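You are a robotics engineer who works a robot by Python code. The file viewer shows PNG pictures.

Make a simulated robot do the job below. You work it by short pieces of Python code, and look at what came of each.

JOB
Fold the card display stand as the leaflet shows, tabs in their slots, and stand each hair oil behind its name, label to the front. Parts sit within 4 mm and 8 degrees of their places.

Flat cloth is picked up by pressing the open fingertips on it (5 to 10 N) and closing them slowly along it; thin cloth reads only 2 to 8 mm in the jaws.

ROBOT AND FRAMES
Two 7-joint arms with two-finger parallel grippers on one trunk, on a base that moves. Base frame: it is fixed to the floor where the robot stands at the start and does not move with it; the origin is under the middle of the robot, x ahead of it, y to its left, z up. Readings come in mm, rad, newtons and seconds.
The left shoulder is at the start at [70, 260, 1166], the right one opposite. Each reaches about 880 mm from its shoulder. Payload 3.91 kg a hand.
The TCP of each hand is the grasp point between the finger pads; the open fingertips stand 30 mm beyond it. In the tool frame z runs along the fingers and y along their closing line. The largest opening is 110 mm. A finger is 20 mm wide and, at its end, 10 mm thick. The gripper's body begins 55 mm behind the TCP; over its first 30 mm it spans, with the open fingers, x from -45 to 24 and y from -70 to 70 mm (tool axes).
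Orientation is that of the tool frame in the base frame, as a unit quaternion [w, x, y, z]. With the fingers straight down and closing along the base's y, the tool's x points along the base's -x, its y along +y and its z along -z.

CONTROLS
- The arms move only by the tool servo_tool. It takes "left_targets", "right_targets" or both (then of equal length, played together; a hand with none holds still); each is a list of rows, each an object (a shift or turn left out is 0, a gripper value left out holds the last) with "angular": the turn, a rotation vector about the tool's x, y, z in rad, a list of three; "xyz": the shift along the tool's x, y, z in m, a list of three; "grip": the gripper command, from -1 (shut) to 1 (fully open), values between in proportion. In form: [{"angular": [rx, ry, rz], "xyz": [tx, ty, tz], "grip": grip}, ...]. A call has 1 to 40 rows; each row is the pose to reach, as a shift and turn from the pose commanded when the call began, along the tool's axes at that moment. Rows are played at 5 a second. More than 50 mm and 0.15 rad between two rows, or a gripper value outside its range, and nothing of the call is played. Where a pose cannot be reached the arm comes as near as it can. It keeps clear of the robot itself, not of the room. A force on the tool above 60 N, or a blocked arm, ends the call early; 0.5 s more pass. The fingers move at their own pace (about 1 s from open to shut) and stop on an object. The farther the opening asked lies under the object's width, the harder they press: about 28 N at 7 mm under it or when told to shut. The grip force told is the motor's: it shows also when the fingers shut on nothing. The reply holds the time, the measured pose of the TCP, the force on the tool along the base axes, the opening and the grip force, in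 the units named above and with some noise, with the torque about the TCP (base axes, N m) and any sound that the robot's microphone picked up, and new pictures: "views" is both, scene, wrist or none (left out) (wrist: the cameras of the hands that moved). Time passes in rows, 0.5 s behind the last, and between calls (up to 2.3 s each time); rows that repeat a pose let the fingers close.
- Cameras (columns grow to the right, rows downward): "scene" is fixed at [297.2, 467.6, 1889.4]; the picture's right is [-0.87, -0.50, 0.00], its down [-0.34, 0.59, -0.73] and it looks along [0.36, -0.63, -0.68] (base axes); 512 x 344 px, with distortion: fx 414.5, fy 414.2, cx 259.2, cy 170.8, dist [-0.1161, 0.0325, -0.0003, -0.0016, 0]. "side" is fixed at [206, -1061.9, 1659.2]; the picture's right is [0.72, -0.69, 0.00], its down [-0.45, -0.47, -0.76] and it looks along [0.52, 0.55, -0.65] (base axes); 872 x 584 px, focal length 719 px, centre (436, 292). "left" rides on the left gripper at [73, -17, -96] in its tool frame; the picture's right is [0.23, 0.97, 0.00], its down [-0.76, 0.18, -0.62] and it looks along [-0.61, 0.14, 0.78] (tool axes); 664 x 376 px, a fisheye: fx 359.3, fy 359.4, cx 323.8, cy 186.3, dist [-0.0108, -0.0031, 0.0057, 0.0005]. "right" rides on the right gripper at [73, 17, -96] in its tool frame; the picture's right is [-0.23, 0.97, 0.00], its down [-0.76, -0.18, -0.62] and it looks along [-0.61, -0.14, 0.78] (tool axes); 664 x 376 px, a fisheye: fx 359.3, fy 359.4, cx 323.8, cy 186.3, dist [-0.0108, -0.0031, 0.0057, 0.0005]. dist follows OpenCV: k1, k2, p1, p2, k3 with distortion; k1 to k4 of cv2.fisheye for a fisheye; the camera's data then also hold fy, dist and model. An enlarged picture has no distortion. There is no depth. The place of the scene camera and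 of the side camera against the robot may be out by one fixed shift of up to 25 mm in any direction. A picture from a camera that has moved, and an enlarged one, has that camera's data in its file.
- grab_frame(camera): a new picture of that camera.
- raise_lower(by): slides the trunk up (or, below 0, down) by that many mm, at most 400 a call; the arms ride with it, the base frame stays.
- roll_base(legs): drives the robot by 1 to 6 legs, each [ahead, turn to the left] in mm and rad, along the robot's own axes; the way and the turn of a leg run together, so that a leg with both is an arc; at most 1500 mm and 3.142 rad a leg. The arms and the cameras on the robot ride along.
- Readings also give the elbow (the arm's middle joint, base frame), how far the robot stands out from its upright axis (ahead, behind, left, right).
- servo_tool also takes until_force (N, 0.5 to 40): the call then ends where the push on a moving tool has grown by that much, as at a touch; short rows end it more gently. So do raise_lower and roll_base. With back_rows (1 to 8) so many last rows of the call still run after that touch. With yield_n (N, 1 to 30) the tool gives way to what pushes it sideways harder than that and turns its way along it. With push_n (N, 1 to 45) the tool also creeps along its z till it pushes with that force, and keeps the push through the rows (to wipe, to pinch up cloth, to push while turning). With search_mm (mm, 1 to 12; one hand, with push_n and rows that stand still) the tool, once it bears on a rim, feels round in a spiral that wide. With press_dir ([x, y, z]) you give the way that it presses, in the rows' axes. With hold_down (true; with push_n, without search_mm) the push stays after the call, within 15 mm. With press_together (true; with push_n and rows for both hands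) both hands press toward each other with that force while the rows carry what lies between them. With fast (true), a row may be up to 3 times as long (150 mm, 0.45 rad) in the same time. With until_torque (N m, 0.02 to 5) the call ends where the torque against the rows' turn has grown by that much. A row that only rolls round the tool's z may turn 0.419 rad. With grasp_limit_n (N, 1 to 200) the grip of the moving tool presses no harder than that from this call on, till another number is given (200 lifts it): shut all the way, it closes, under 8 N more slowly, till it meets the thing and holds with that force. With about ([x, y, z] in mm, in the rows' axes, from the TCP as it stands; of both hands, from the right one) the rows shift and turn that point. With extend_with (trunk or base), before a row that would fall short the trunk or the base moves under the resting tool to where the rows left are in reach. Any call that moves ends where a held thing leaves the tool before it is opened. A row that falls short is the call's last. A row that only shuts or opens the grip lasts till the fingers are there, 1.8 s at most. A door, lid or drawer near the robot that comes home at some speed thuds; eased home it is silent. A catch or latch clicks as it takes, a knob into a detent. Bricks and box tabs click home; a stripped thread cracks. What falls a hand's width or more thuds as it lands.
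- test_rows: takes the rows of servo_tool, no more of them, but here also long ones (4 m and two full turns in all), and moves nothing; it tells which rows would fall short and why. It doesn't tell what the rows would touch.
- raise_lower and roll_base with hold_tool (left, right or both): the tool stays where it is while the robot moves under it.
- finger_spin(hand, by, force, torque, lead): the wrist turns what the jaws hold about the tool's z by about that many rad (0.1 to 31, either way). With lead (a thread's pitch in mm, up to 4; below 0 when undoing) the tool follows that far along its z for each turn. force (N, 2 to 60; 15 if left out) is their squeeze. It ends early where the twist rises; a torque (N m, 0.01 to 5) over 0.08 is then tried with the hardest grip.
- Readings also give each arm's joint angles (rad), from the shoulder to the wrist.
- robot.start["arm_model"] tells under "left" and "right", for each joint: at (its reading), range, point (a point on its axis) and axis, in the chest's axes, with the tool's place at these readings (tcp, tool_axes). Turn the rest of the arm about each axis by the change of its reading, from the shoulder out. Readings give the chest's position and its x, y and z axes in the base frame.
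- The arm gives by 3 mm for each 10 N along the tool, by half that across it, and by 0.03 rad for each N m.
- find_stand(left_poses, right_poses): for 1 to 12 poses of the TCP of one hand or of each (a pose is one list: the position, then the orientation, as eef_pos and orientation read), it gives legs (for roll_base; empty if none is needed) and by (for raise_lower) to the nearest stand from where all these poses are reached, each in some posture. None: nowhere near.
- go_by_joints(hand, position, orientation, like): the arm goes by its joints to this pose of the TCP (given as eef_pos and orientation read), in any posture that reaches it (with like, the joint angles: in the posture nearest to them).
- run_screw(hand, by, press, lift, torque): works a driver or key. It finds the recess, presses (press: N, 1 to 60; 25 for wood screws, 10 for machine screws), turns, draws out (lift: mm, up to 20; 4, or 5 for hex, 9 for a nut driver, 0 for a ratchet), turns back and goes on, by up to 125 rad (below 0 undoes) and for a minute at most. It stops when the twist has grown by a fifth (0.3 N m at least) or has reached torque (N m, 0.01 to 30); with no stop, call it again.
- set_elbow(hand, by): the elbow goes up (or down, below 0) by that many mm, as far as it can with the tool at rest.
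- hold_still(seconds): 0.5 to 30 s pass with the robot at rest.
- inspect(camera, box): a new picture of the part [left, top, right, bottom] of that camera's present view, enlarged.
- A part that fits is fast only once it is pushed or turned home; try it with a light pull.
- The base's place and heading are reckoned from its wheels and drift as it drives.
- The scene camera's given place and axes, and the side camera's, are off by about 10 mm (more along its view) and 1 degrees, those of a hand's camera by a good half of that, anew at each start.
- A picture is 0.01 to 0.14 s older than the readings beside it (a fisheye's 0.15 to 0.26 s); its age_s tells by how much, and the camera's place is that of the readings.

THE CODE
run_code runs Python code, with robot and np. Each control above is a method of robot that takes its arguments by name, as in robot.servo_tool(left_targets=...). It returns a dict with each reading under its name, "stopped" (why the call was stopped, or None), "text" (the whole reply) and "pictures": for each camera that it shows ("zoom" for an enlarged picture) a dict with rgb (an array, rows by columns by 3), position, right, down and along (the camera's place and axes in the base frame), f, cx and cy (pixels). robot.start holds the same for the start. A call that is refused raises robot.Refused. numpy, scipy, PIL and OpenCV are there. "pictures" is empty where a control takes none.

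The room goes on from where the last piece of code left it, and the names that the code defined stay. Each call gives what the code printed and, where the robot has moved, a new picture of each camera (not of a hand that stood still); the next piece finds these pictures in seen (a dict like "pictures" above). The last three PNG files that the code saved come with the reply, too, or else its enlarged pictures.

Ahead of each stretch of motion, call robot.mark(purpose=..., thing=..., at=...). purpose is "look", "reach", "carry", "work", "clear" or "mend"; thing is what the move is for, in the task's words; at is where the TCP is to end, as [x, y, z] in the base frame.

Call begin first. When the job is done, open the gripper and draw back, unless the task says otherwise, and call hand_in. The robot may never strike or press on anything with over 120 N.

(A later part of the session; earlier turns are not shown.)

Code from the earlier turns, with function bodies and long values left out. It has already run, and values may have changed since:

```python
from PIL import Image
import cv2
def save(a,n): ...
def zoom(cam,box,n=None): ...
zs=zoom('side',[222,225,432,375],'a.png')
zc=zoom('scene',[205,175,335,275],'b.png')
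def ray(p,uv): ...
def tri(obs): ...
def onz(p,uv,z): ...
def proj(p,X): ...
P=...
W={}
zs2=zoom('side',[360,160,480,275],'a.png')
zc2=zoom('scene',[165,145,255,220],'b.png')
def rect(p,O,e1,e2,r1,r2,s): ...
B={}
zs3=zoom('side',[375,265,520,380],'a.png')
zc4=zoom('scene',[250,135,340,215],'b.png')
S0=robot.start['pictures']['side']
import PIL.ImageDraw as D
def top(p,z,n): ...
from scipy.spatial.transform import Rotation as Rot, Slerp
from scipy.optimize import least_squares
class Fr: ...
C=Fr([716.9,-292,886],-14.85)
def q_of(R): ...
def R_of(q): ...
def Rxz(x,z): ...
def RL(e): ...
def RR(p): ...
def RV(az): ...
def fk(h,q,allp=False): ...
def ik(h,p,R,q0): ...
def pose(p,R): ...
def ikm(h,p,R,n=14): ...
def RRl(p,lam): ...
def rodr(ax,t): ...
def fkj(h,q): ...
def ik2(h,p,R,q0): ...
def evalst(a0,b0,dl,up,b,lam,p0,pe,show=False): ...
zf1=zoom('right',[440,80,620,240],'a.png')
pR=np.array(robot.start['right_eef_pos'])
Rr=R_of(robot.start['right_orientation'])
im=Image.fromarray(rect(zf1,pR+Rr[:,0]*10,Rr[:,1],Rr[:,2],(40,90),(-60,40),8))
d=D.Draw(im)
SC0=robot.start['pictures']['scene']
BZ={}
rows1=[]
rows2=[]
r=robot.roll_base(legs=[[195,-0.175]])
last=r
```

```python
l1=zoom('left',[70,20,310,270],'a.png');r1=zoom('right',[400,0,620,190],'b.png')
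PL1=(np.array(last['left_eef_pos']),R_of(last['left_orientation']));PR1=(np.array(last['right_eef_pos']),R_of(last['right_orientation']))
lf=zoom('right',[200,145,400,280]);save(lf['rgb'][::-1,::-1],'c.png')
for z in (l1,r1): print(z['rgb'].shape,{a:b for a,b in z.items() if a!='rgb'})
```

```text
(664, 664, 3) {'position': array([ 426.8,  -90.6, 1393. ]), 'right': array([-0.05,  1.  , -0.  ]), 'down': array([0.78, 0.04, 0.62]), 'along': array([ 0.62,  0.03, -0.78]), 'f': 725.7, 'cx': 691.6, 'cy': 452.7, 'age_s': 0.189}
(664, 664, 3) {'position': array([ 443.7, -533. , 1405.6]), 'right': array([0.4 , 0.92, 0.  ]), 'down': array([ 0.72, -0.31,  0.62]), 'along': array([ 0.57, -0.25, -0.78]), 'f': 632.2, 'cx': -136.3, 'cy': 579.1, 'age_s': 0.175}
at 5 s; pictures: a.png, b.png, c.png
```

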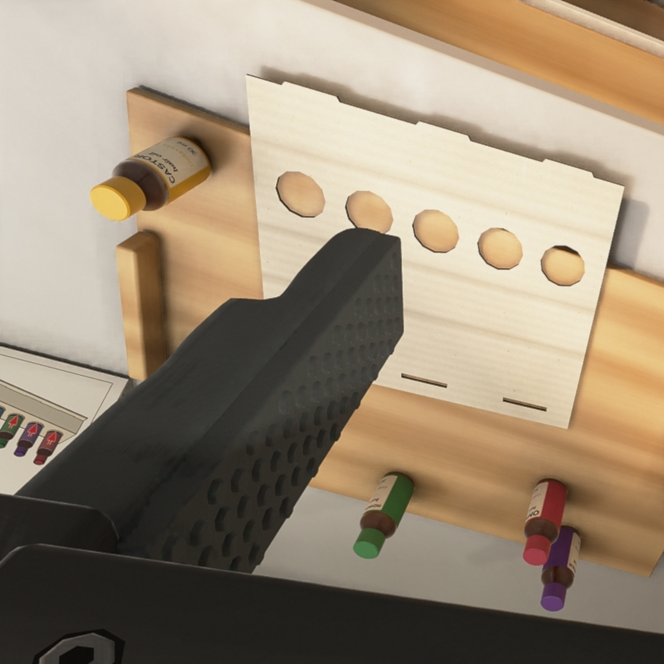

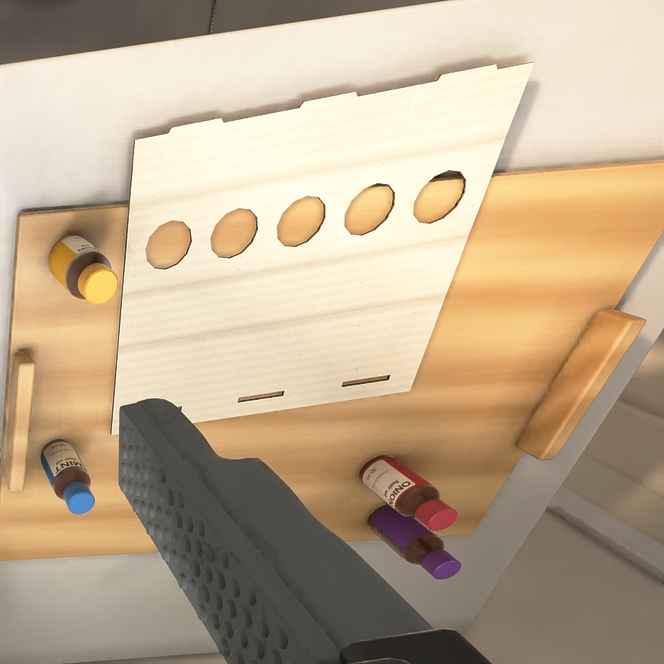

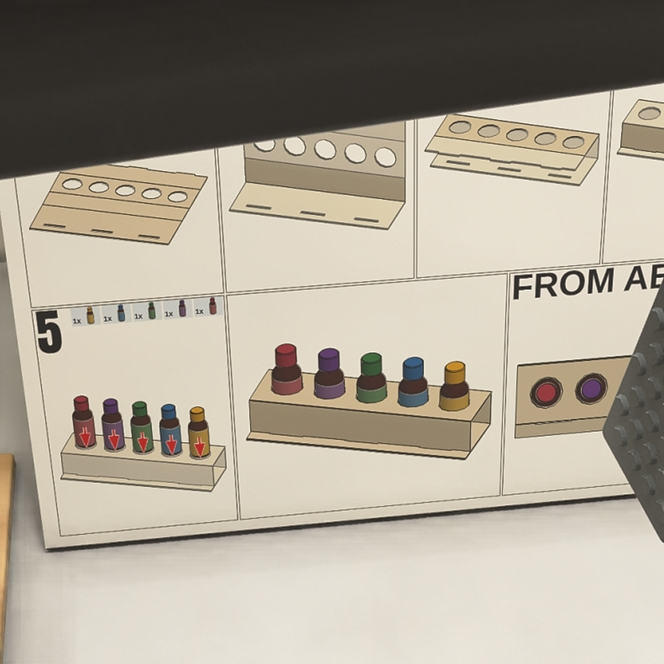

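```python
np.set_printoptions(precision=1,suppress=True)
OB1={'FL':[(l1,(568.5,427.5)),(r1,(411.5,390))],'NL':[(l1,(625,186)),(r1,(533,63.5))],'NR':[(l1,(246,75)),(r1,(135,140))],
'h1':[(l1,(563,265.5)),(r1,(439.5,197))],'h3':[(l1,(436,231)),(r1,(301,221))],'h5':[(l1,(300.5,194)),(r1,(169,244.5))],
's1':[(l1,(524.5,404)),(r1,(366,381))],'s2':[(l1,(424.5,380.5)),(r1,(261,396.5))],
'yellow':[(l1,(110,202)),(r1,(100,287))],'red':[(l1,(535.5,555)),(r1,(443,519.5))],'purple':[(l1,(552.5,602)),(r1,(448,570))]}
for k,o in OB1.items():
    X,e=tri(o);print(k,C.l(X),e,C.l(W[k] if k in W else B[k]))
state={}
def upd(r):
    global last
    last=r
    for h in('left','right'):
        if h+'_eef_pos' in r: state[h]=(np.array(r[h+'_eef_pos'],float),R_of(r[h+'_orientation']))
    return r
upd(last)
def g_of(w): return float(np.clip(w/55-1,-1,1))
def rows_of(h,poses,base=None):
    p0,R0=base or state[h];out=[]
    for x in poses:
        row={'xyz':(R0.T@(np.array(x[0])-p0)/1000).tolist(),'angular':Rot.from_matrix(R0.T@x[1]).as_rotvec().tolist()}
        if len(x)>2 and x[2] is not None: row['grip']=g_of(x[2])
        out.append(row)
    return out
from scipy.interpolate import PchipInterpolator
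def path(h,wps,v=35,wv=0.12,n=None,ease=True,start=None):
    # smooth path through waypoints (p,R[,width])
    ws=[tuple(start or state[h])[:2]]+list(wps)
    d=[max(np.linalg.norm(np.array(b[0])-a[0])/v,Rot.from_matrix(a[1].T@b[1]).magnitude()/wv,1e-3) for a,b in zip(ws,ws[1:])]
    T=np.r_[0,np.cumsum(d)];n=n or int(np.ceil(T[-1]))+(2 if ease else 0)
    sp=np.ones(n)
    if ease and n>=4: sp[[0,-1]]=0.35;sp[[1,-2]]=0.75
    ts=np.minimum(np.cumsum(sp)/sp.sum()*T[-1],T[-1])
    Pi=PchipInterpolator(T,np.array([w[0] for w in ws]));Sl=Slerp(T,Rot.from_matrix([w[1] for w in ws]))
    out=[]
    for t in ts:
        i=min(np.searchsorted(T,t-1e-9),len(ws)-1);w=ws[i]
        out.append((Pi(t),Sl(t).as_matrix(),w[2] if len(w)>2 else None))
    return out
def show(r,hs=('left','right')):
    print('t',r['clock'],'stopped:',r['stopped'],{k:v for k,v in r.items() if 'sound' in k or 'heard' in k})
    for h in hs:
        if h+'_eef_pos' in r: print(' ',h,C.l(r[h+'_eef_pos']),'F',C.R.T@np.array(r[h+'_force']),'T',r[h+'_wrist_torque'],'w',r[h+'_width'],r[h+'_finger_force'])
def play(h,poses,**k):
    r=upd(robot.servo_tool(**{h+'_targets':rows_of(h,poses)},**k));show(r);return r
def test(h,poses): print(robot.test_rows(**{h+'_targets':rows_of(h,poses)})['text'])
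def CP(p,R,w=None): return (C.w(p),C.R@R,w)
pl=path('left',[CP([29,128,62],RL(37),20)]);print(len(pl));test('left',pl)
```

```text
FL [ 75.5 134.7 -13.4] [4.2, 4.2] [ 78.  124.7  -1.4]
NL [-147.6  129.4  -14.1] [4.1, 4.1] [-143.7  125.    -1. ]
NR [-143.  -122.8  -13. ] [3.3, 3.3] [-143.3 -124.6    0.6]
h1 [-75.7  99.3 -12.9] [3.8, 3.8] [-72.8  94.4  -0.8]
h3 [-74.1   4.4 -13. ] [3.5, 3.5] [-72.5  -0.1   0.5]
h5 [-72.6 -90.2 -12.3] [3.5, 3.5] [-72.5 -94.4   1.8]
s1 [ 61.3  92.8 -12.8] [3.9, 3.9] [62.6 85.4 -0.6]
s2 [ 63.    7.4 -13.2] [3.6, 3.6] [62.6 -0.1  0.9]
yellow [ -74.2 -165.4   72.1] [3.4, 3.4] [ -75.4 -167.5   86.1]
red [154.1 133.2  72.2] [4.0, 4.0] [155.9 124.3  83.2]
purple [211.5 159.3  72.5] [4.2, 4.2] [213.2 149.3  82.8]
17
every row is in reach
at 5 s; pictures: scene, side
```

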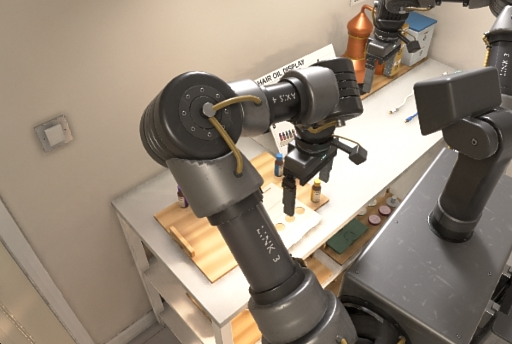

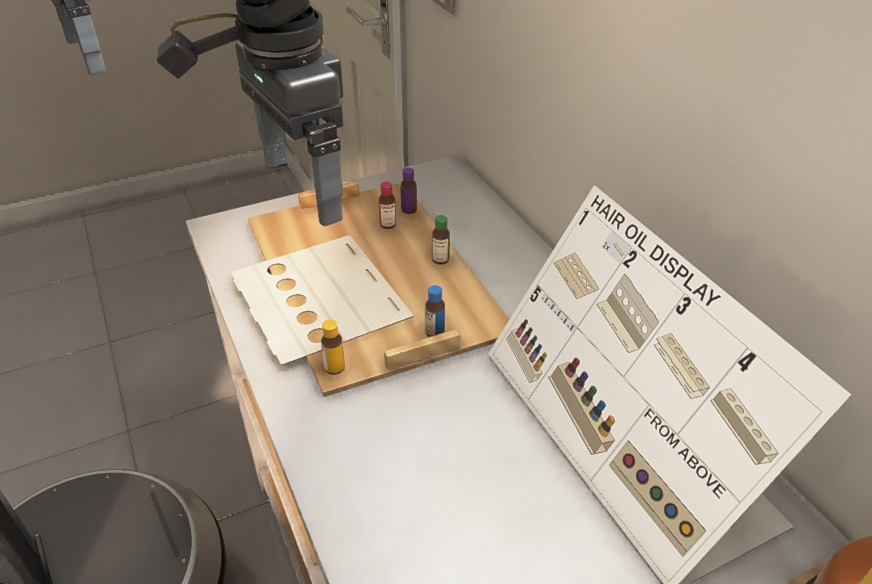

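```python
C0=C
C=Fr(C0.w([-1,5,-9]),-13.95)
robot.mark(purpose='reach',thing='card display stand (floor panel, to hold it down)',at=C.w([29,128,62]).tolist())
r=play('left',path('left',[CP([29,128,62],RL(37),20)]))
print(r['left_joint angles'])
l2=robot.grab_frame(camera='left')['pictures']['left'];PL2=state['left']
```

```text
t 8.6 stopped: None {}
  left [ 28.5 127.9  60.8] F [-0.3  0.1 -0.9] T [0.0, 0.0, 0.0] w 20.3 0.0
  right [-131.1 -317.3  431.5] F [-0.   0.2  0.1] T [-0.02, 0.01, 0.0] w 110.0 0.1
[1.229, 0.188, -1.658, 1.04, -0.604, 0.449, -2.285]
at 9 s; pictures: scene, left, side
```

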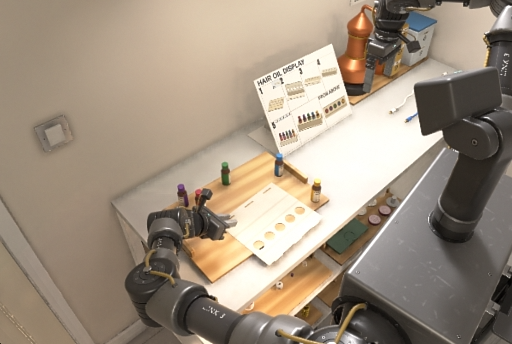

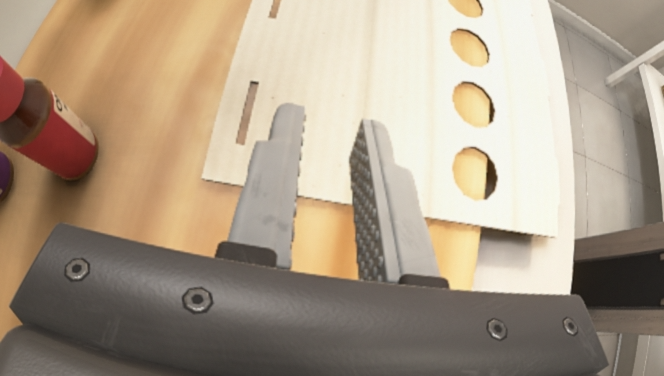

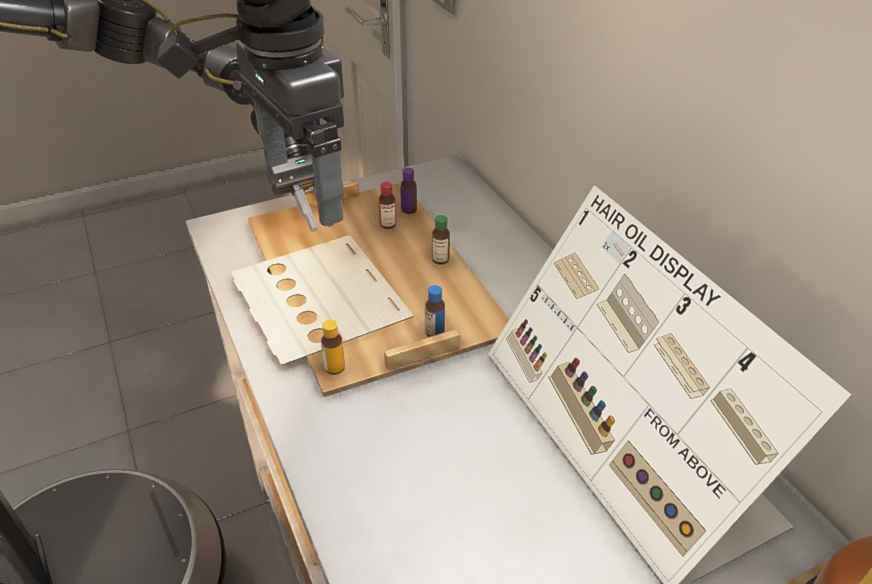

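```python
l2a=zoom('left',[180,0,400,215],'a.png');l2b=zoom('left',[400,10,590,250],'b.png')
def topview(p,z,ar,br,s,n=None,lines=True):
    # columns = -b, rows = -a
    im=Image.fromarray(rect(p,C.w([0,0,z]),-C.R[:,1],-C.R[:,0],(-br[1],-br[0]),(-ar[1],-ar[0]),s));d=D.Draw(im)
    f=lambda a,b:((br[1]-b)*s,(ar[1]-a)*s)
    if lines:
        for a in (78,0,-42,-103,-143.5): d.line([f(a,125),f(a,-125)],fill='red')
        for b in (-125,125): d.line([f(78,b),f(-143.5,b)],fill='red')
        for b in (-94,-47,0,47,94): d.ellipse([f(-72.5+16.7,b+16.7),f(-72.5-16.7,b-16.7)],outline='red')
    if n: im.save(n)
    return im
topview(l2,0,(-160,100),(-60,150),4,'c.png')
```

```text
at 9 s; pictures: a.png, b.png, c.png
```

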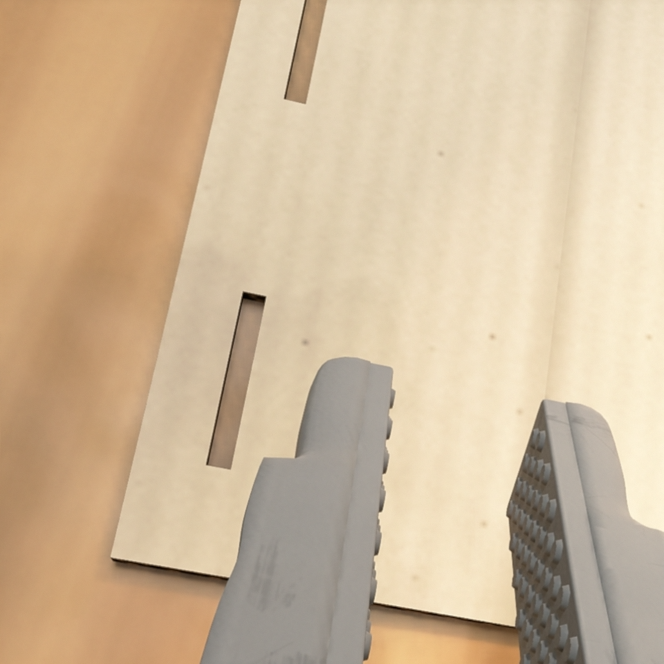

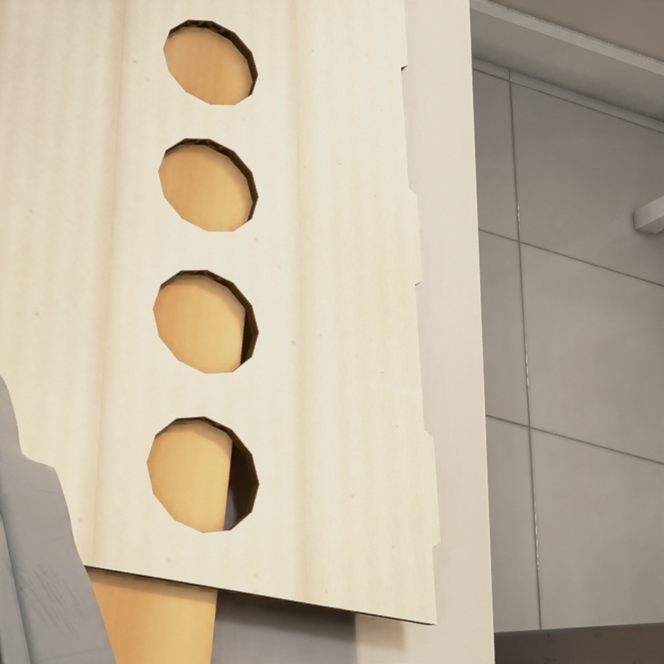

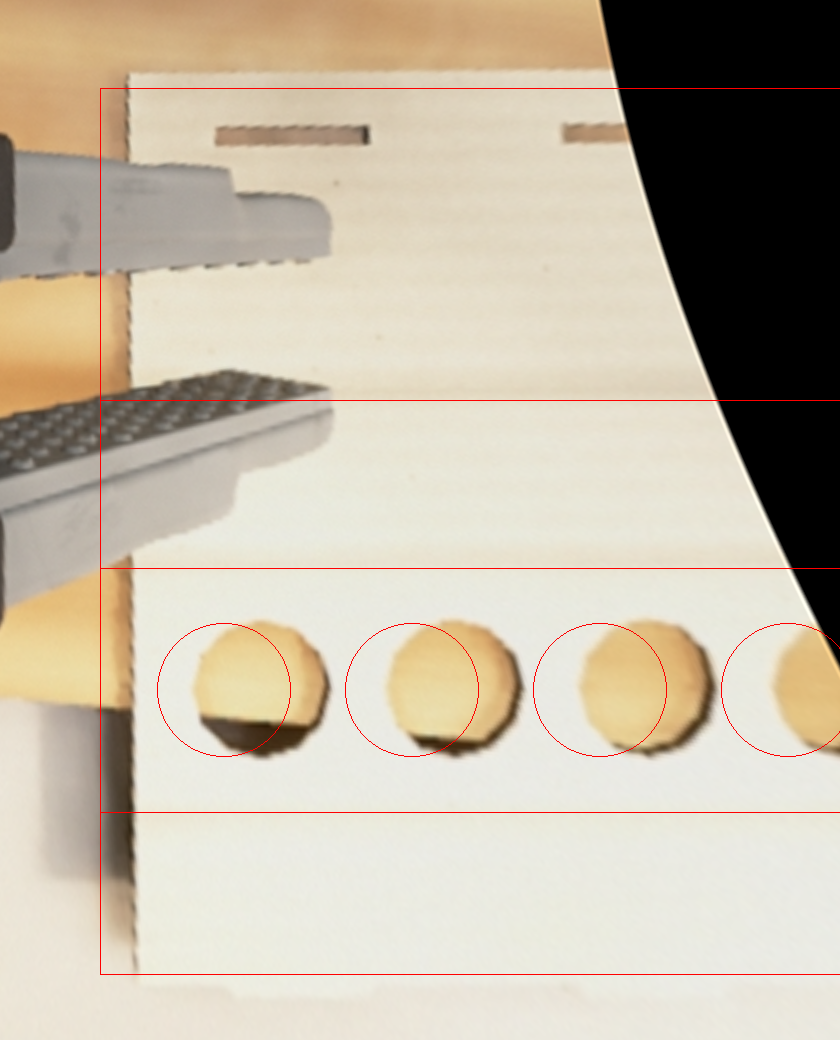

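```python
s2=zoom('side',[245,160,385,255],'a.png');c2=zoom('scene',[185,195,255,242],'b.png');l2c=zoom('left',[210,80,460,300],'c.png')
```

```text
at 9 s; pictures: a.png, b.png, c.png
```

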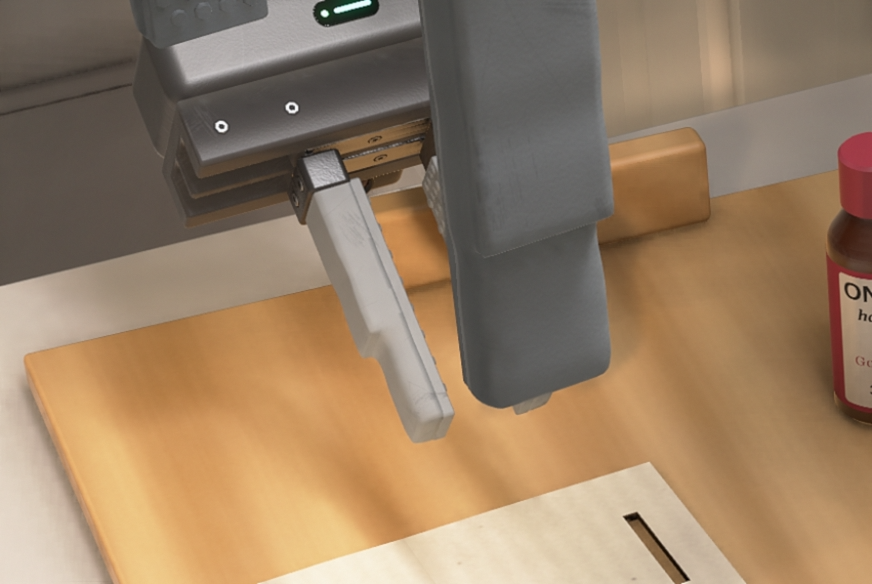

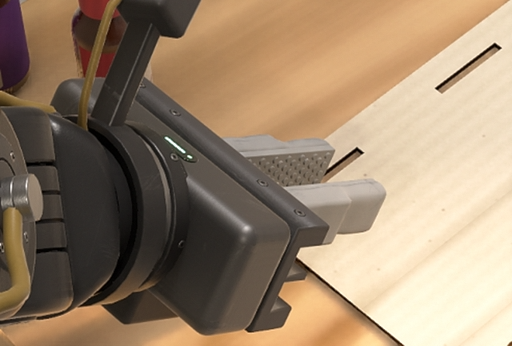

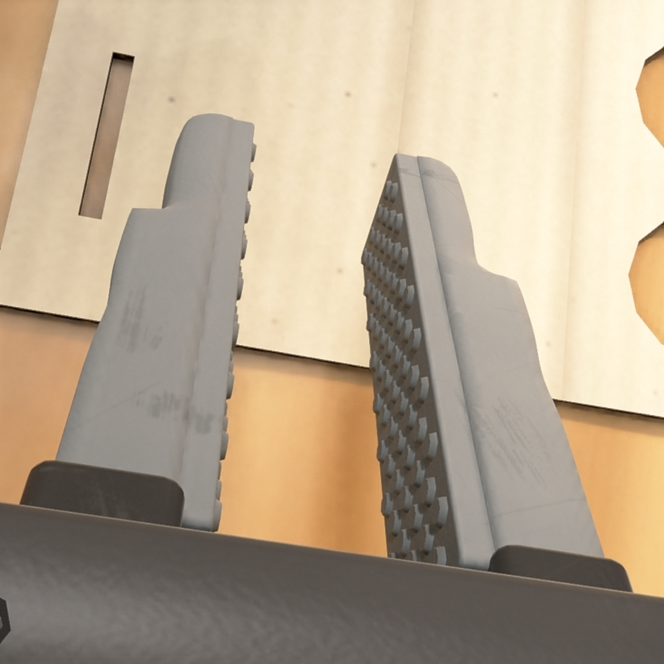

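```python
def chest(r=None):
    r=r or last;return np.array(r['chest position']),np.array(r['chest axes']).T
def ikw(h,p,R,q0):
    c,Rc=chest();return ik2(h,Rc.T@(p-c),Rc.T@R,np.array(q0,float))
p,R,_=CP([-175,0,95],RRl(40,30))
q,e,m=ikw('right',p,R,[0.58,0.87,-1.69,2.21,0.58,-0.78,-0.49]);print(q.round(2).tolist(),e,m)
robot.mark(purpose='reach',thing='card display stand (tab edge)',at=p.tolist())
r=upd(robot.go_by_joints(hand='right',position=p.tolist(),orientation=q_of(R),like=q.tolist()));show(r);print(r['right_joint angles'],r['chest position'])
PR3=state['right'];PL3=state['left']
```

```text
[0.33, 0.91, -1.29, 2.44, 0.37, -0.94, -0.57] 0.016030968573825577 0.0701392501041247
t 12.1 stopped: None {}
  left [ 28.6 127.7  60.9] F [0.3 0.5 0.3] T [0.0, -0.02, 0.01] w 20.3 0.1
  right [-174.9    0.1   95.1] F [0.6 0.5 0.4] T [0.03, -0.01, 0.02] w 110.0 0.0
[0.305, 0.906, -1.248, 2.445, 0.339, -0.949, -0.565] [196.4, -16.6, 1316.3]
at 12 s; pictures: scene, right, side
```

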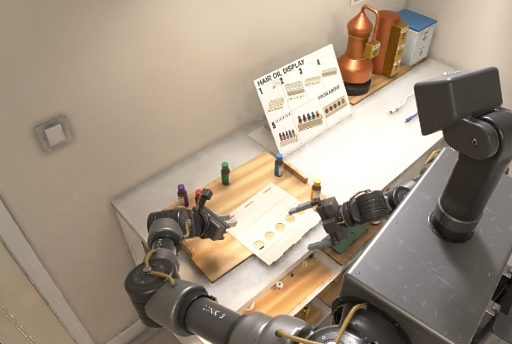

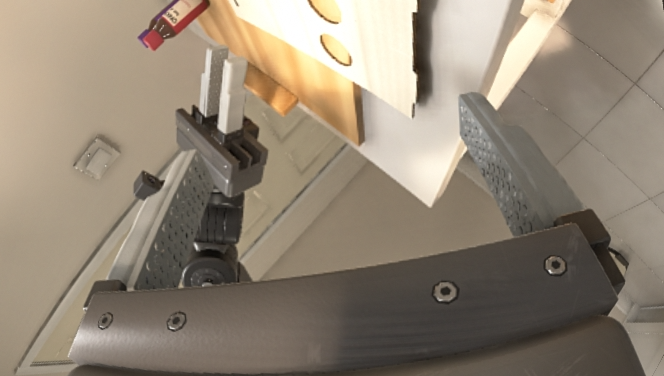

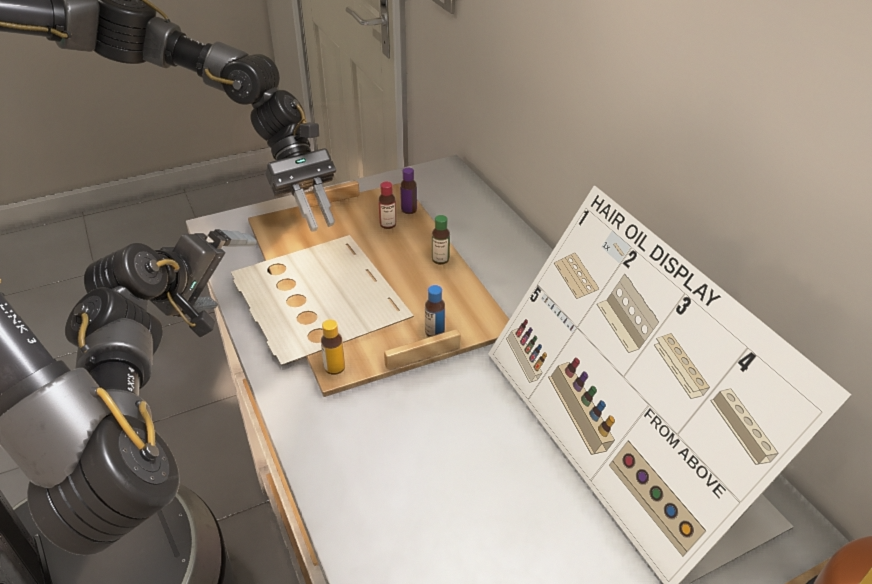

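```python
s3=zoom('side',[245,145,395,245],'a.png');r3=zoom('right',[185,0,435,160],'b.png');c3=zoom('scene',[275,195,360,255],'c.png')
```

```text
at 12 s; pictures: a.png, b.png, c.png
```

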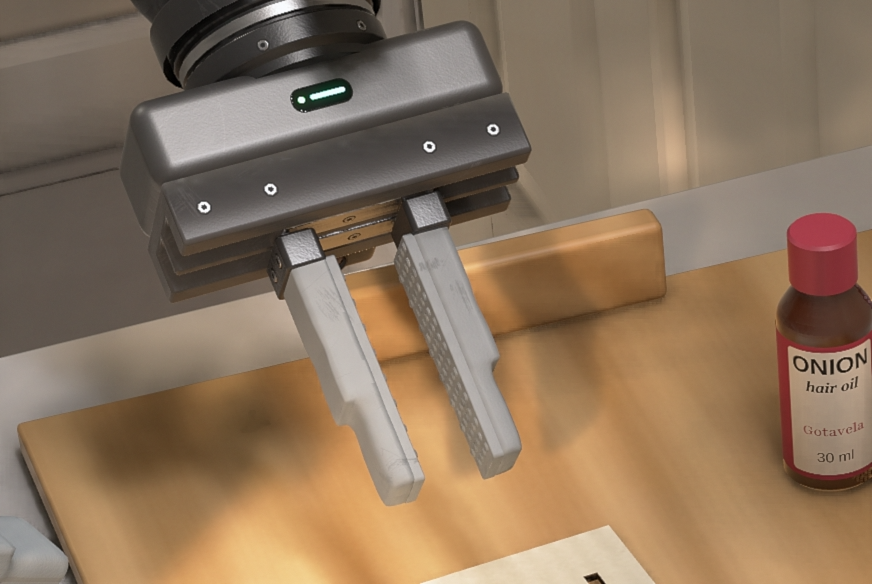

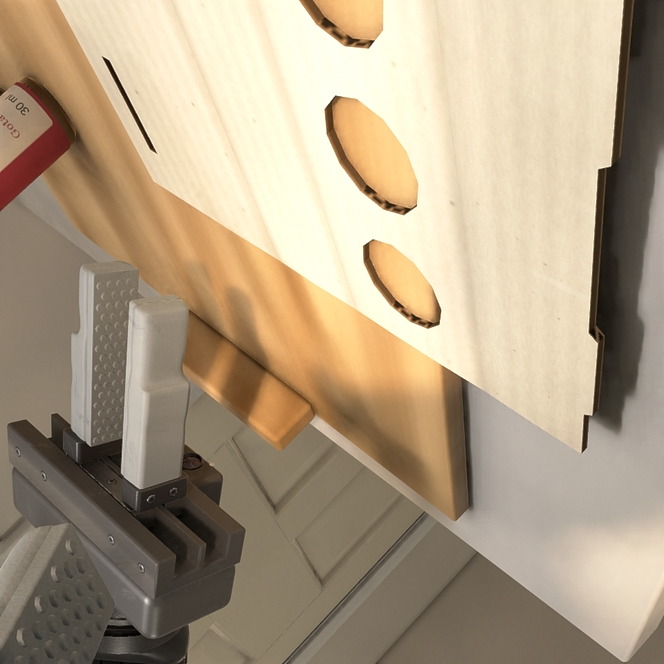

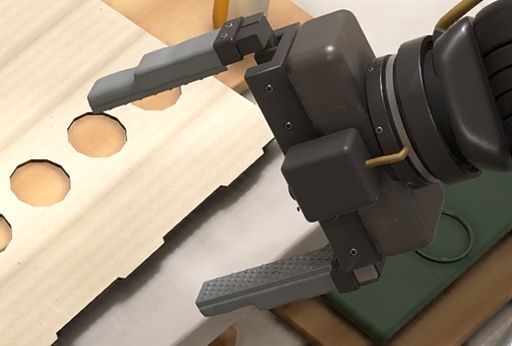

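```python
r3f=robot.grab_frame(camera='right')['pictures']['right'];l3f=robot.grab_frame(camera='left')['pictures']['left']
def crops(items,n,hw=16,s=8,cols=6):
    ims=[]
    for p,(u,v) in items:
        M=np.array([[s,0,-(u-hw)*s],[0,s,-(v-hw)*s]],float)
        a=cv2.warpAffine(p['rgb'],M,(2*hw*s,2*hw*s),flags=cv2.INTER_CUBIC);c=hw*s
        for (x0,y0,x1,y1) in[(c-40,c,c-6,c),(c+6,c,c+40,c),(c,c-40,c,c-6),(c,c+6,c,c+40)]: cv2.line(a,(x0,y0),(x1,y1),(255,0,0),1)
        ims.append(a)
    while len(ims)%cols: ims.append(np.zeros_like(ims[0]))
    save(np.vstack([np.hstack(ims[i:i+cols]) for i in range(0,len(ims),cols)]),n)
crops([(r3f,x) for x in[(105,320.5),(177,321.5),(445,291.5),(555,265.5)]]+[(l3f,x) for x in[(77,269),(198,300),(497,328.5),(571,326.5)]],'a.png',cols=4)
r3a=zoom('right',[85,135,245,295],'b.png');s3b=zoom('side',[150,215,290,310],'c.png')
```

```text
at 12 s; pictures: a.png, b.png, c.png
```

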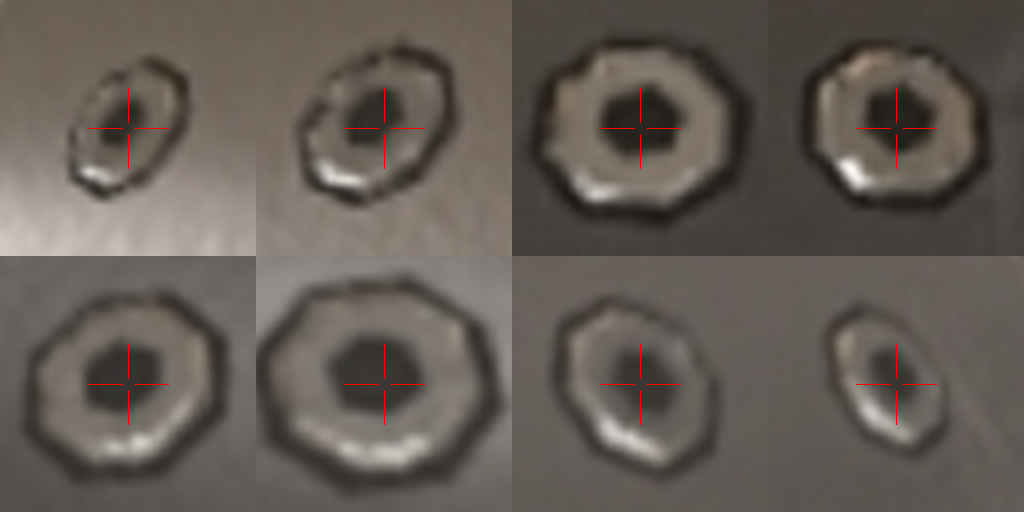

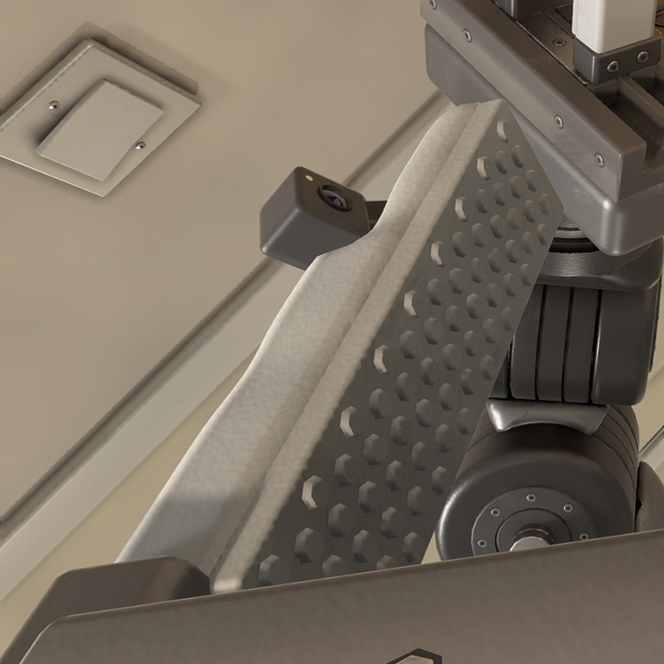

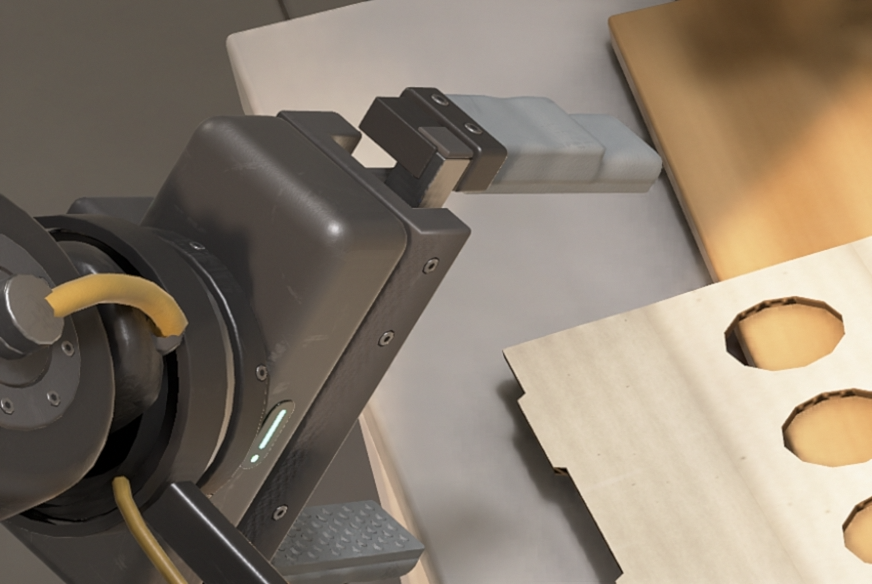

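```python
POSE={'L1':PL1,'R1':PR1,'L2':PL2,'R3':PR3,'R0':(pR,Rr)}
# obs: (cam, picture, pose key of that cam or None, feature, uv, sigma px)
OBS=[]
def add(cam,p,pk,d,s=1.2):
    for f,uv in d: OBS.append((cam,p,pk,f,np.array(uv,float),s))
sc=lambda pk,i:('screw',pk,i)
add('side',s3,None,[(sc('L2',2),(204,207)),(sc('L2',1),(270.5,189)),(sc('L2',-1),(429.5,146.5)),(sc('L2',-2),(493,129.5))])
add('scene',c2,None,[(sc('L2',2),(300,213)),(sc('L2',1),(263,183)),(sc('L2',-1),(175,113)),(sc('L2',-2),(142,85))])
add('right',r3,'R3',[(sc('L2',2),(141.5,568)),(sc('L2',1),(111,539)),(sc('L2',-1),(44,476)),(sc('L2',-2),(18,453))])
add('scene',c3,None,[(sc('R3',-2),(269,88.5)),(sc('R3',-1),(289,126)),(sc('R3',2),(353,252))])
add('side',s3b,None,[(sc('R3',-2),(431,265)),(sc('R3',-1),(386.5,338.5)),(sc('R3',1),(280.5,513))])
add('right',r3f,'own',[(sc('own',-2),(104.3,319.7)),(sc('own',-1),(175.8,320.3)),(sc('own',1),(445,290.6)),(sc('own',2),(555.3,264.4))],0.8)
add('left',l3f,'own',[(sc('own',-2),(76.3,268.3)),(sc('own',-1),(196.8,298.7)),(sc('own',1),(497.5,328)),(sc('own',2),(570.3,326))],0.8)
add('right',r3a,'own',[(('pad',1,-1,110),(503,99)),(('pad',-1,-1,110),(564,208)),(('step',-1,110),(316,257))],2.5)
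add('right',zf1,'own',[(('pad',1,1,110),(56,193)),(('pad',-1,1,110),(56,298)),(('step',1,110),(235,262))],2.5)
add('left',l2c,'own',[(('pad',1,-1,20.3),(254,122)),(('step',-1,20.3),(133,208)),(('pad',1,1,20.3),(397,153)),(('pad',-1,1,20.3),(361,258)),(('step',1,20.3),(517,280))],2.5)
add('left',l1,'own',[(('pad',1,-1,109.8),(400,238)),(('pad',-1,-1,109.8),(403,333)),(('step',-1,109.8),(231,298))],2.5)
for k,o in P.items():
    add('side',zs,None,[(('card',k),o[0][1])]);add('scene',zc,None,[(('card',k),o[1][1])],0.8)
for k,o in OB1.items():
    f=('cap',k) if k in B else ('card',k)
    add('left',l1,'L1',[(f,o[0][1])]);add('right',r1,'R1',[(f,o[1][1])])
add('left',l1,'L1',[(('cap','green'),(366,549))]);add('right',r1,'R1',[(('cap','blue'),(82,504)),(('card','FR'),(112.5,434))])
add('side',zs2,None,[(('cap','red'),(265,126)),(('cap','purple'),(376.5,54)),(('cap','green'),(543.5,298))]);add('side',zs,None,[(('cap','yellow'),(447,387))]);add('side',zs3,None,[(('cap','blue'),(373,124))])
add('scene',zc2,None,[(('cap','red'),(204.5,214)),(('cap','purple'),(122,190)),(('cap','green'),(326,88))]);add('scene',zc,None,[(('cap','yellow'),(417,21))]);add('scene',zc4,None,[(('cap','blue'),(187.5,88))])
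add('left',l2a,'L2',[(('card','FL'),(111,557)),(('card','s1'),(236.5,380))],1.5)
add('left',l2b,'L2',[(('card','NL'),(436,624)),(('card','h1'),(203,474.5)),(('card','h2'),(206,321.5)),(('card','h3'),(208.5,185)),(('card','h4'),(211,62))],1.5)
add('right',r3,'R3',[(('card','FL'),(154,182)),(('card','NL'),(581,451)),(('card','h1'),(401.5,283.5)),(('card','h2'),(371,155))],1.5)
def camtool(p,pose):
    p0,R0=pose;return R0.T@(p['position']-p0),R0.T@np.stack([p['right'],p['down'],p['along']],1)
NOM={}
for h,lst in {'left':[(l1,PL1),(l2,PL2),(l2a,PL2),(l2c,PL2)],'right':[(r1,PR1),(r3,PR3),(zf1,(pR,Rr)),(r3a,PR3)]}.items():
    a=[camtool(*x) for x in lst];NOM[h]=(np.mean([x[0] for x in a],0),Rot.from_matrix([x[1] for x in a]).mean().as_matrix());print(h,[x[0] for x in a])
for h,p in(('side',S0),('scene',SC0)): NOM[h]=(p['position'],Rot.from_matrix(np.stack([p['right'],p['down'],p['along']],1)).as_matrix())
PAR={}
for h in('left','right'): PAR[h]=(np.zeros(6),[4]*3+[.01]*3)
for h in('side','scene'): PAR[h]=(np.zeros(6),[20]*3+[.02]*3)
for k in POSE: PAR[k]=(np.zeros(6),[.4]*3+[.0015]*3)
PAR['card']=(np.r_[C.o,C.yaw],[20,20,20,3])
PAR['dims']=(np.array([78,-143.5,125,-72.5,47.1,62.5,85.2]),[.01,2,1,1,.5,.5,1])
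PAR['screw']=(np.array([18,30,54,-63.]),[8]*4)
PAR['fing']=(np.array([9.5,0.3,29.7,15,0.]),[.5,.5,.3,.5,.7])
for k in B: PAR[k]=(B[k][:2],[20,20])
PAR['caph']=(np.array([85.]),[5])
def cam_of(V,cam,p,pose=None):
    t,R=NOM[cam];t=t+V[cam][:3];R=Rot.from_rotvec(V[cam][3:]).as_matrix()@R
    if pose is not None: t=pose[0]+pose[1]@t;R=pose[1]@R
    q=dict(p);q.update(position=t,right=R[:,0],down=R[:,1],along=R[:,2]);return q
def pose_of(V,k): return (POSE[k][0]+V[k][:3],Rot.from_rotvec(V[k][3:]).as_matrix()@POSE[k][1])
def feat(V,f):
    if f[0]=='screw':
        s=V['screw'];x=np.array([s[0],np.sign(f[2])*s[abs(f[2])],s[3]])
        if f[1]=='own': return [x]
        p,R=pose_of(V,f[1]);return [p+R@x]
    g=V['fing']
    if f[0]=='pad': return [[f[1]*g[0],f[2]*(f[3]/2+g[1]),g[2]]]
    if f[0]=='step': return [[g[0],f[1]*(f[2]/2+g[3]),g[4]]]
    if f[0]=='cap': return [np.r_[V[f[1]],V['card'][2]+V['caph'][0]]]
    F=Fr(V['card'][:3],V['card'][3]);d=V['dims'];k=f[1]
    if k[0] in 'FN': return [F.w([d[0] if k[0]=='F' else d[1],d[2] if k[1]=='L' else -d[2],0])]
    if k[0]=='h': return [F.w([d[3]+16.8*np.cos(t),d[4]*(3-int(k[1]))+16.8*np.sin(t),0]) for t in np.arange(12)*np.pi/6]
    return [F.w([d[5]+u,d[6]*(2-int(k[1]))+v,0]) for u in(-2.5,2.5) for v in(-19,19)]
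def solve():
    ks=list(PAR);x0=np.concatenate([PAR[k][0] for k in ks]);sg=np.concatenate([PAR[k][1] for k in ks]);ix=np.cumsum([0]+[len(PAR[k][0]) for k in ks])
    un=lambda x:{k:(x0+x*sg)[ix[i]:ix[i+1]] for i,k in enumerate(ks)}
    def res(x):
        V=un(x);o=[]
        for cam,p,pk,f,uv,s in OBS:
            q=cam_of(V,cam,p,pose_of(V,pk) if pk in POSE else None)
            U=np.array([proj(q,X) for X in feat(V,f)]);o.append(((U.max(0)+U.min(0))/2-uv)/s)
        return np.r_[np.concatenate(o),x]
    s=least_squares(res,np.zeros(len(x0)),loss='soft_l1',f_scale=2,max_nfev=15);V=un(s.x)
    sd=np.sqrt(np.diag(np.linalg.inv(s.jac.T@s.jac)))*sg
    for i,k in enumerate(ks): print(k,V[k].round(3).tolist(),sd[ix[i]:ix[i+1]].round(2).tolist())
    e=s.fun[:2*len(OBS)].reshape(-1,2);print('rms',np.sqrt((e**2).mean()))
    for o,r in zip(OBS,e):
        if np.abs(r).max()>2: print(o[0],o[2],o[3],r)
    return V
V=solve()
```

```text
left [array([ 74.2, -16. , -95.1]), array([ 74.3, -16.6, -94.6]), array([ 74.3, -16.6, -94.6]), array([ 74.3, -16.6, -94.6])]
right [array([ 72.6,  17.5, -97.6]), array([ 71.2,  17.5, -96.1]), array([ 73.6,  17.2, -95.7]), array([ 71.2,  17.5, -96.1])]
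left [-5.208, -0.091, 4.381, 0.006, -0.008, 0.008] [0.37, 0.16, 0.5, 0.0, 0.0, 0.0]
right [2.142, 0.091, 0.558, 0.011, 0.0, 0.008] [0.38, 0.17, 0.5, 0.0, 0.0, 0.0]
side [0.458, -17.158, -9.341, 0.001, -0.007, 0.012] [2.12, 2.15, 2.52, 0.0, 0.0, 0.0]
scene [-0.942, -27.25, 14.142, 0.02, 0.015, 0.022] [3.63, 3.26, 3.62, 0.0, 0.0, 0.0]
L1 [0.048, -0.318, -0.05, -0.003, 0.0, 0.001] [0.38, 0.43, 0.39, 0.0, 0.0, 0.0]
R1 [0.268, -0.299, 0.227, -0.0, -0.002, 0.001] [0.41, 0.42, 0.41, 0.0, 0.0, 0.0]
L2 [-0.208, -0.059, 0.869, 0.0, 0.0, -0.001] [0.38, 0.36, 0.62, 0.0, 0.0, 0.0]
R3 [-0.109, 1.052, -3.776, 0.0, -0.003, -0.005] [0.35, 0.6, 0.94, 0.0, 0.0, 0.0]
R0 [0.0, 0.0, 0.0, -0.0, 0.0, -0.0] [0.4, 0.4, 0.4, 0.0, 0.0, 0.0]
card [720.141, -293.811, 873.004, -13.789] [0.49, 0.43, 0.8, 0.1]
dims [78.0, -144.329, 125.06, -73.245, 47.135, 62.633, 85.129] [0.01, 0.44, 0.25, 0.34, 0.13, 0.25, 0.29]
screw [22.56, 25.469, 46.333, -62.965] [0.36, 0.11, 0.17, 0.48]
fing [9.736, 0.589, 29.62, 14.434, 0.712] [0.15, 0.19, 0.28, 0.23, 0.41]
red [901.928, -210.364] [0.73, 0.69]
purple [963.806, -199.985] [0.85, 0.77]
green [901.08, -354.952] [0.8, 0.73]
yellow [605.34, -438.692] [0.59, 0.65]
blue [767.314, -483.061] [0.76, 0.7]
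caph [84.437] [0.44]
rms 3.1276720815611796
scene None ('screw', 'L2', 2) [-1.2  3.1]
scene None ('screw', 'L2', 1) [-0.7  2.7]
scene None ('screw', 'R3', -2) [  5.7 -23.5]
scene None ('screw', 'R3', -1) [  3.8 -24.7]
scene None ('screw', 'R3', 2) [  0.7 -27.9]
scene None ('card', 'FL') [-0.1 -2.2]
scene None ('card', 'NL') [-2.7  0.5]
scene None ('card', 'NR') [-2.9 -0.1]
right R3 ('card', 'NL') [2.  2.2]
right R3 ('card', 'h2') [-1.6 -2.6]
at 12 s; pictures: none, as the robot has not moved
```

```python
def pred(cam,p,f,pk=None):
    q=cam_of(V,cam,p,pose_of(V,pk) if pk else None);U=np.array([proj(q,X) for X in feat(V,f)]);return (U.max(0)+U.min(0))/2
print(pred('scene',c3,('card','h4')),pred('scene',c3,('card','h3')),pred('scene',c2,('card','s2')),pred('side',s3,('card','FL')),pred('side',s3b,('card','NL')))
for z in (c3,c2,zc,s3,s3b): print(z['rgb'].shape,{a:b for a,b in z.items() if a!='rgb'})
print(last['right_eef_pos'],last['right_orientation'])
r=robot.grab_frame(camera='scene');print(r['text'])
```

```text
[ 94.8 136.3] [ 37.7 183.9] [469.1  66.5] [607.5 525.2] [503.  350.3]
(346, 512, 3) {'position': array([ 297.2,  467.6, 1889.4]), 'right': array([-0.9, -0.5,  0. ]), 'down': array([-0.3,  0.6, -0.7]), 'along': array([ 0.4, -0.6, -0.7]), 'f': 2345.2, 'cx': -77.8, 'cy': -137.1, 'age_s': 0.071}
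(346, 512, 3) {'position': array([ 297.2,  467.6, 1889.4]), 'right': array([-0.9, -0.5,  0. ]), 'down': array([-0.3,  0.6, -0.7]), 'along': array([ 0.4, -0.6, -0.7]), 'f': 3012.6, 'cx': 542.5, 'cy': -176.0, 'age_s': 0.096}
(346, 512, 3) {'position': array([ 297.2,  467.6, 1889.4]), 'right': array([-0.9, -0.5,  0. ]), 'down': array([-0.3,  0.6, -0.7]), 'along': array([ 0.4, -0.6, -0.7]), 'f': 1413.1, 'cx': 218.1, 'cy': -14.4, 'age_s': 0.063}
(584, 872, 3) {'position': array([  206. , -1061.9,  1659.2]), 'right': array([ 0.7, -0.7,  0. ]), 'down': array([-0.5, -0.5, -0.8]), 'along': array([ 0.5,  0.5, -0.7]), 'f': 4179.0, 'cx': 1110.3, 'cy': 855.9, 'age_s': 0.094}
(584, 872, 3) {'position': array([  206. , -1061.9,  1659.2]), 'right': array([ 0.7, -0.7,  0. ]), 'down': array([-0.5, -0.5, -0.8]), 'along': array([ 0.5,  0.5, -0.7]), 'f': 4419.1, 'cx': 1763.8, 'cy': 473.3, 'age_s': 0.094}
[547.5, -244.7, 972.1] [-0.435, 0.626, -0.623, 0.177]
taken
at 12 s; pictures: none, as the robot has not moved
```

```python
for i,a,b in[(-2,(431,265),(269,88.5)),(-1,(386.5,338.5),(289,126))]:
    X,e=tri([(cam_of(V,'side',s3b),a),(cam_of(V,'scene',c3),b)]);print(X,e,feat(V,sc('R3',i)))
add('scene',c3,None,[(('card','h4'),(97,134.5)),(('card','h3'),(40,182))]);add('scene',c2,None,[(('card','s2'),(468,68))])
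add('side',s3,None,[(('card','FL'),(609,525.5))]);add('side',s3b,None,[(('card','NL'),(503,349))])
for k in POSE: PAR[k]=(np.zeros(6),[3]*3+[.006]*3)
V=solve()
```

```text
[ 532.4 -282.3 1023.3] [3.3, 3.3] [array([ 531.5, -292.2, 1031.7])]
[ 518.6 -279.1 1006.9] [3.7, 3.7] [array([ 518.6, -288.9, 1015.7])]
left [-5.369, -0.252, 3.7, 0.004, -0.004, 0.008] [0.5, 0.23, 0.64, 0.0, 0.0, 0.0]
right [1.894, 0.158, -0.251, 0.01, 0.005, 0.009] [0.52, 0.24, 0.63, 0.0, 0.0, 0.0]
side [-5.062, -13.81, -9.845, -0.0, -0.011, 0.01] [3.75, 3.72, 3.36, 0.0, 0.0, 0.0]
scene [5.085, -21.976, 3.312, 0.013, 0.015, 0.016] [4.51, 4.47, 4.16, 0.0, 0.0, 0.0]
L1 [-0.812, -1.991, 0.631, -0.003, -0.001, 0.002] [2.01, 2.33, 2.18, 0.0, 0.0, 0.0]
R1 [1.471, -1.826, 1.884, 0.001, -0.002, 0.004] [2.05, 2.21, 2.27, 0.0, 0.0, 0.0]
L2 [-2.197, -0.166, 2.502, 0.0, -0.002, -0.003] [1.9, 1.93, 2.05, 0.0, 0.0, 0.0]
R3 [1.249, 7.323, -6.993, 0.006, -0.022, -0.016] [1.68, 2.05, 2.21, 0.0, 0.0, 0.0]
R0 [0.0, 0.0, -0.0, -0.0, -0.0, 0.0] [3.0, 3.0, 3.0, 0.01, 0.01, 0.01]
card [718.126, -293.61, 875.236, -13.857] [1.89, 1.86, 2.33, 0.2]
dims [78.0, -143.968, 124.896, -73.12, 47.147, 62.531, 84.974] [0.01, 0.74, 0.43, 0.52, 0.18, 0.24, 0.37]
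screw [22.242, 25.606, 46.574, -63.378] [0.46, 0.13, 0.22, 0.59]
fing [9.754, 0.728, 29.62, 14.546, 0.447] [0.16, 0.2, 0.29, 0.24, 0.44]
red [899.256, -210.405] [2.13, 2.07]
purple [960.993, -200.123] [2.28, 2.18]
green [898.337, -354.536] [2.14, 2.09]
yellow [603.36, -438.165] [1.77, 1.93]
blue [764.607, -482.467] [2.03, 2.03]
caph [84.586] [0.49]
rms 2.0567679705475133
side None ('screw', 'L2', -2) [2.8 0.3]
scene None ('screw', 'L2', 2) [0.4 3.5]
scene None ('screw', 'L2', 1) [0.3 2.8]
right R3 ('screw', 'L2', 2) [-1.3  4.6]
right R3 ('screw', 'L2', 1) [-0.7  3.8]
scene None ('screw', 'R3', -2) [  2.8 -14.4]
scene None ('screw', 'R3', -1) [  0.4 -14.9]
scene None ('screw', 'R3', 2) [ -4.6 -16.1]
right R3 ('card', 'FL') [ 1.5 -2.6]
right R3 ('card', 'NL') [3.9 5.7]
right R3 ('card', 'h2') [-4.6 -5.6]
at 12 s; pictures: none, as the robot has not moved
```

```python
OBS_all=list(OBS)
OBS=[o for o in OBS_all if o[2]!='R3' and not(o[3][0]=='screw' and o[3][1]=='R3')]
for k in POSE: PAR[k]=(np.zeros(6),[.6]*3+[.002]*3)
V=solve()
def draw_hand(im,q,pose,w,col='red'):
    d=D.Draw(im);p,R=pose
    for i in(-2,-1,1,2):
        u=proj(q,p+R@feat(V,sc('own',i))[0]);d.ellipse([u[0]-2,u[1]-2,u[0]+2,u[1]+2],outline=col)
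    for s in(-1,1):
        for y in(w/2,w/2+10):
            d.line([tuple(proj(q,p+R@np.array([x,s*y,z]))) for x,z in[(10,0),(10,30),(-10,30),(-10,0)]],fill=col)
c3n=zoom('scene',[275,195,360,255]);s3n=zoom('side',[150,215,290,310])
for cam,p,n in(('scene',c3n,'a.png'),('side',s3n,'b.png')):
    im=Image.fromarray(p['rgb']);draw_hand(im,cam_of(V,cam,p),PR3,110);im.save(n)
for o in OBS_all:
    if o[2]=='R3': print(o[3],pred(o[0],o[1],o[3],'R3')-o[4])
```

```text
left [-4.817, 0.055, 3.434, 0.005, -0.008, 0.011] [0.42, 0.17, 0.58, 0.0, 0.0, 0.0]
right [2.322, -0.026, -0.268, 0.009, 0.001, 0.009] [0.45, 0.2, 0.57, 0.0, 0.0, 0.0]
side [-4.534, -13.388, -10.194, 0.0, -0.009, 0.008] [2.57, 2.21, 2.8, 0.0, 0.0, 0.0]
scene [3.357, -14.621, -5.424, 0.009, 0.006, 0.008] [3.6, 2.99, 3.16, 0.0, 0.0, 0.0]
L1 [0.07, -0.103, 0.005, -0.0, -0.0, -0.0] [0.56, 0.56, 0.56, 0.0, 0.0, 0.0]
R1 [0.082, -0.096, -0.029, -0.001, -0.0, -0.0] [0.57, 0.56, 0.57, 0.0, 0.0, 0.0]
L2 [-0.168, 0.229, 0.042, -0.0, -0.0, -0.001] [0.57, 0.54, 0.56, 0.0, 0.0, 0.0]
R3 [0.0, 0.0, -0.0, 0.0, 0.0, 0.0] [0.6, 0.6, 0.6, 0.0, 0.0, 0.0]
R0 [-0.0, 0.0, 0.0, 0.0, 0.0, -0.0] [0.6, 0.6, 0.6, 0.0, 0.0, 0.0]
card [719.864, -292.847, 873.047, -14.086] [0.67, 0.59, 0.89, 0.11]
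dims [78.0, -144.324, 125.129, -72.918, 47.093, 62.613, 85.241] [0.01, 0.47, 0.26, 0.35, 0.13, 0.24, 0.3]
screw [23.13, 25.346, 46.105, -64.049] [0.42, 0.12, 0.19, 0.57]
fing [9.669, 0.674, 29.602, 14.78, 0.247] [0.16, 0.2, 0.28, 0.26, 0.42]
red [901.222, -210.729] [0.84, 0.79]
purple [963.009, -200.753] [0.94, 0.86]
green [899.663, -355.26] [0.92, 0.82]
yellow [604.141, -437.413] [0.74, 0.74]
blue [765.485, -482.687] [0.91, 0.79]
caph [85.293] [0.42]
rms 0.5679053566264015
('screw', 'L2', 2) [ 4.6 -2.8]
('screw', 'L2', 1) [ 4.9 -2.2]
('screw', 'L2', -1) [ 3.8 -3.3]
('screw', 'L2', -2) [ 4.  -4.6]
('card', 'FL') [ 3.7 -5.2]
('card', 'NL') [ 6.9 -1.8]
('card', 'h1') [ 6.3 -4.7]
('card', 'h2') [ 6.6 -6.1]
at 12 s; pictures: a.png, b.png
```

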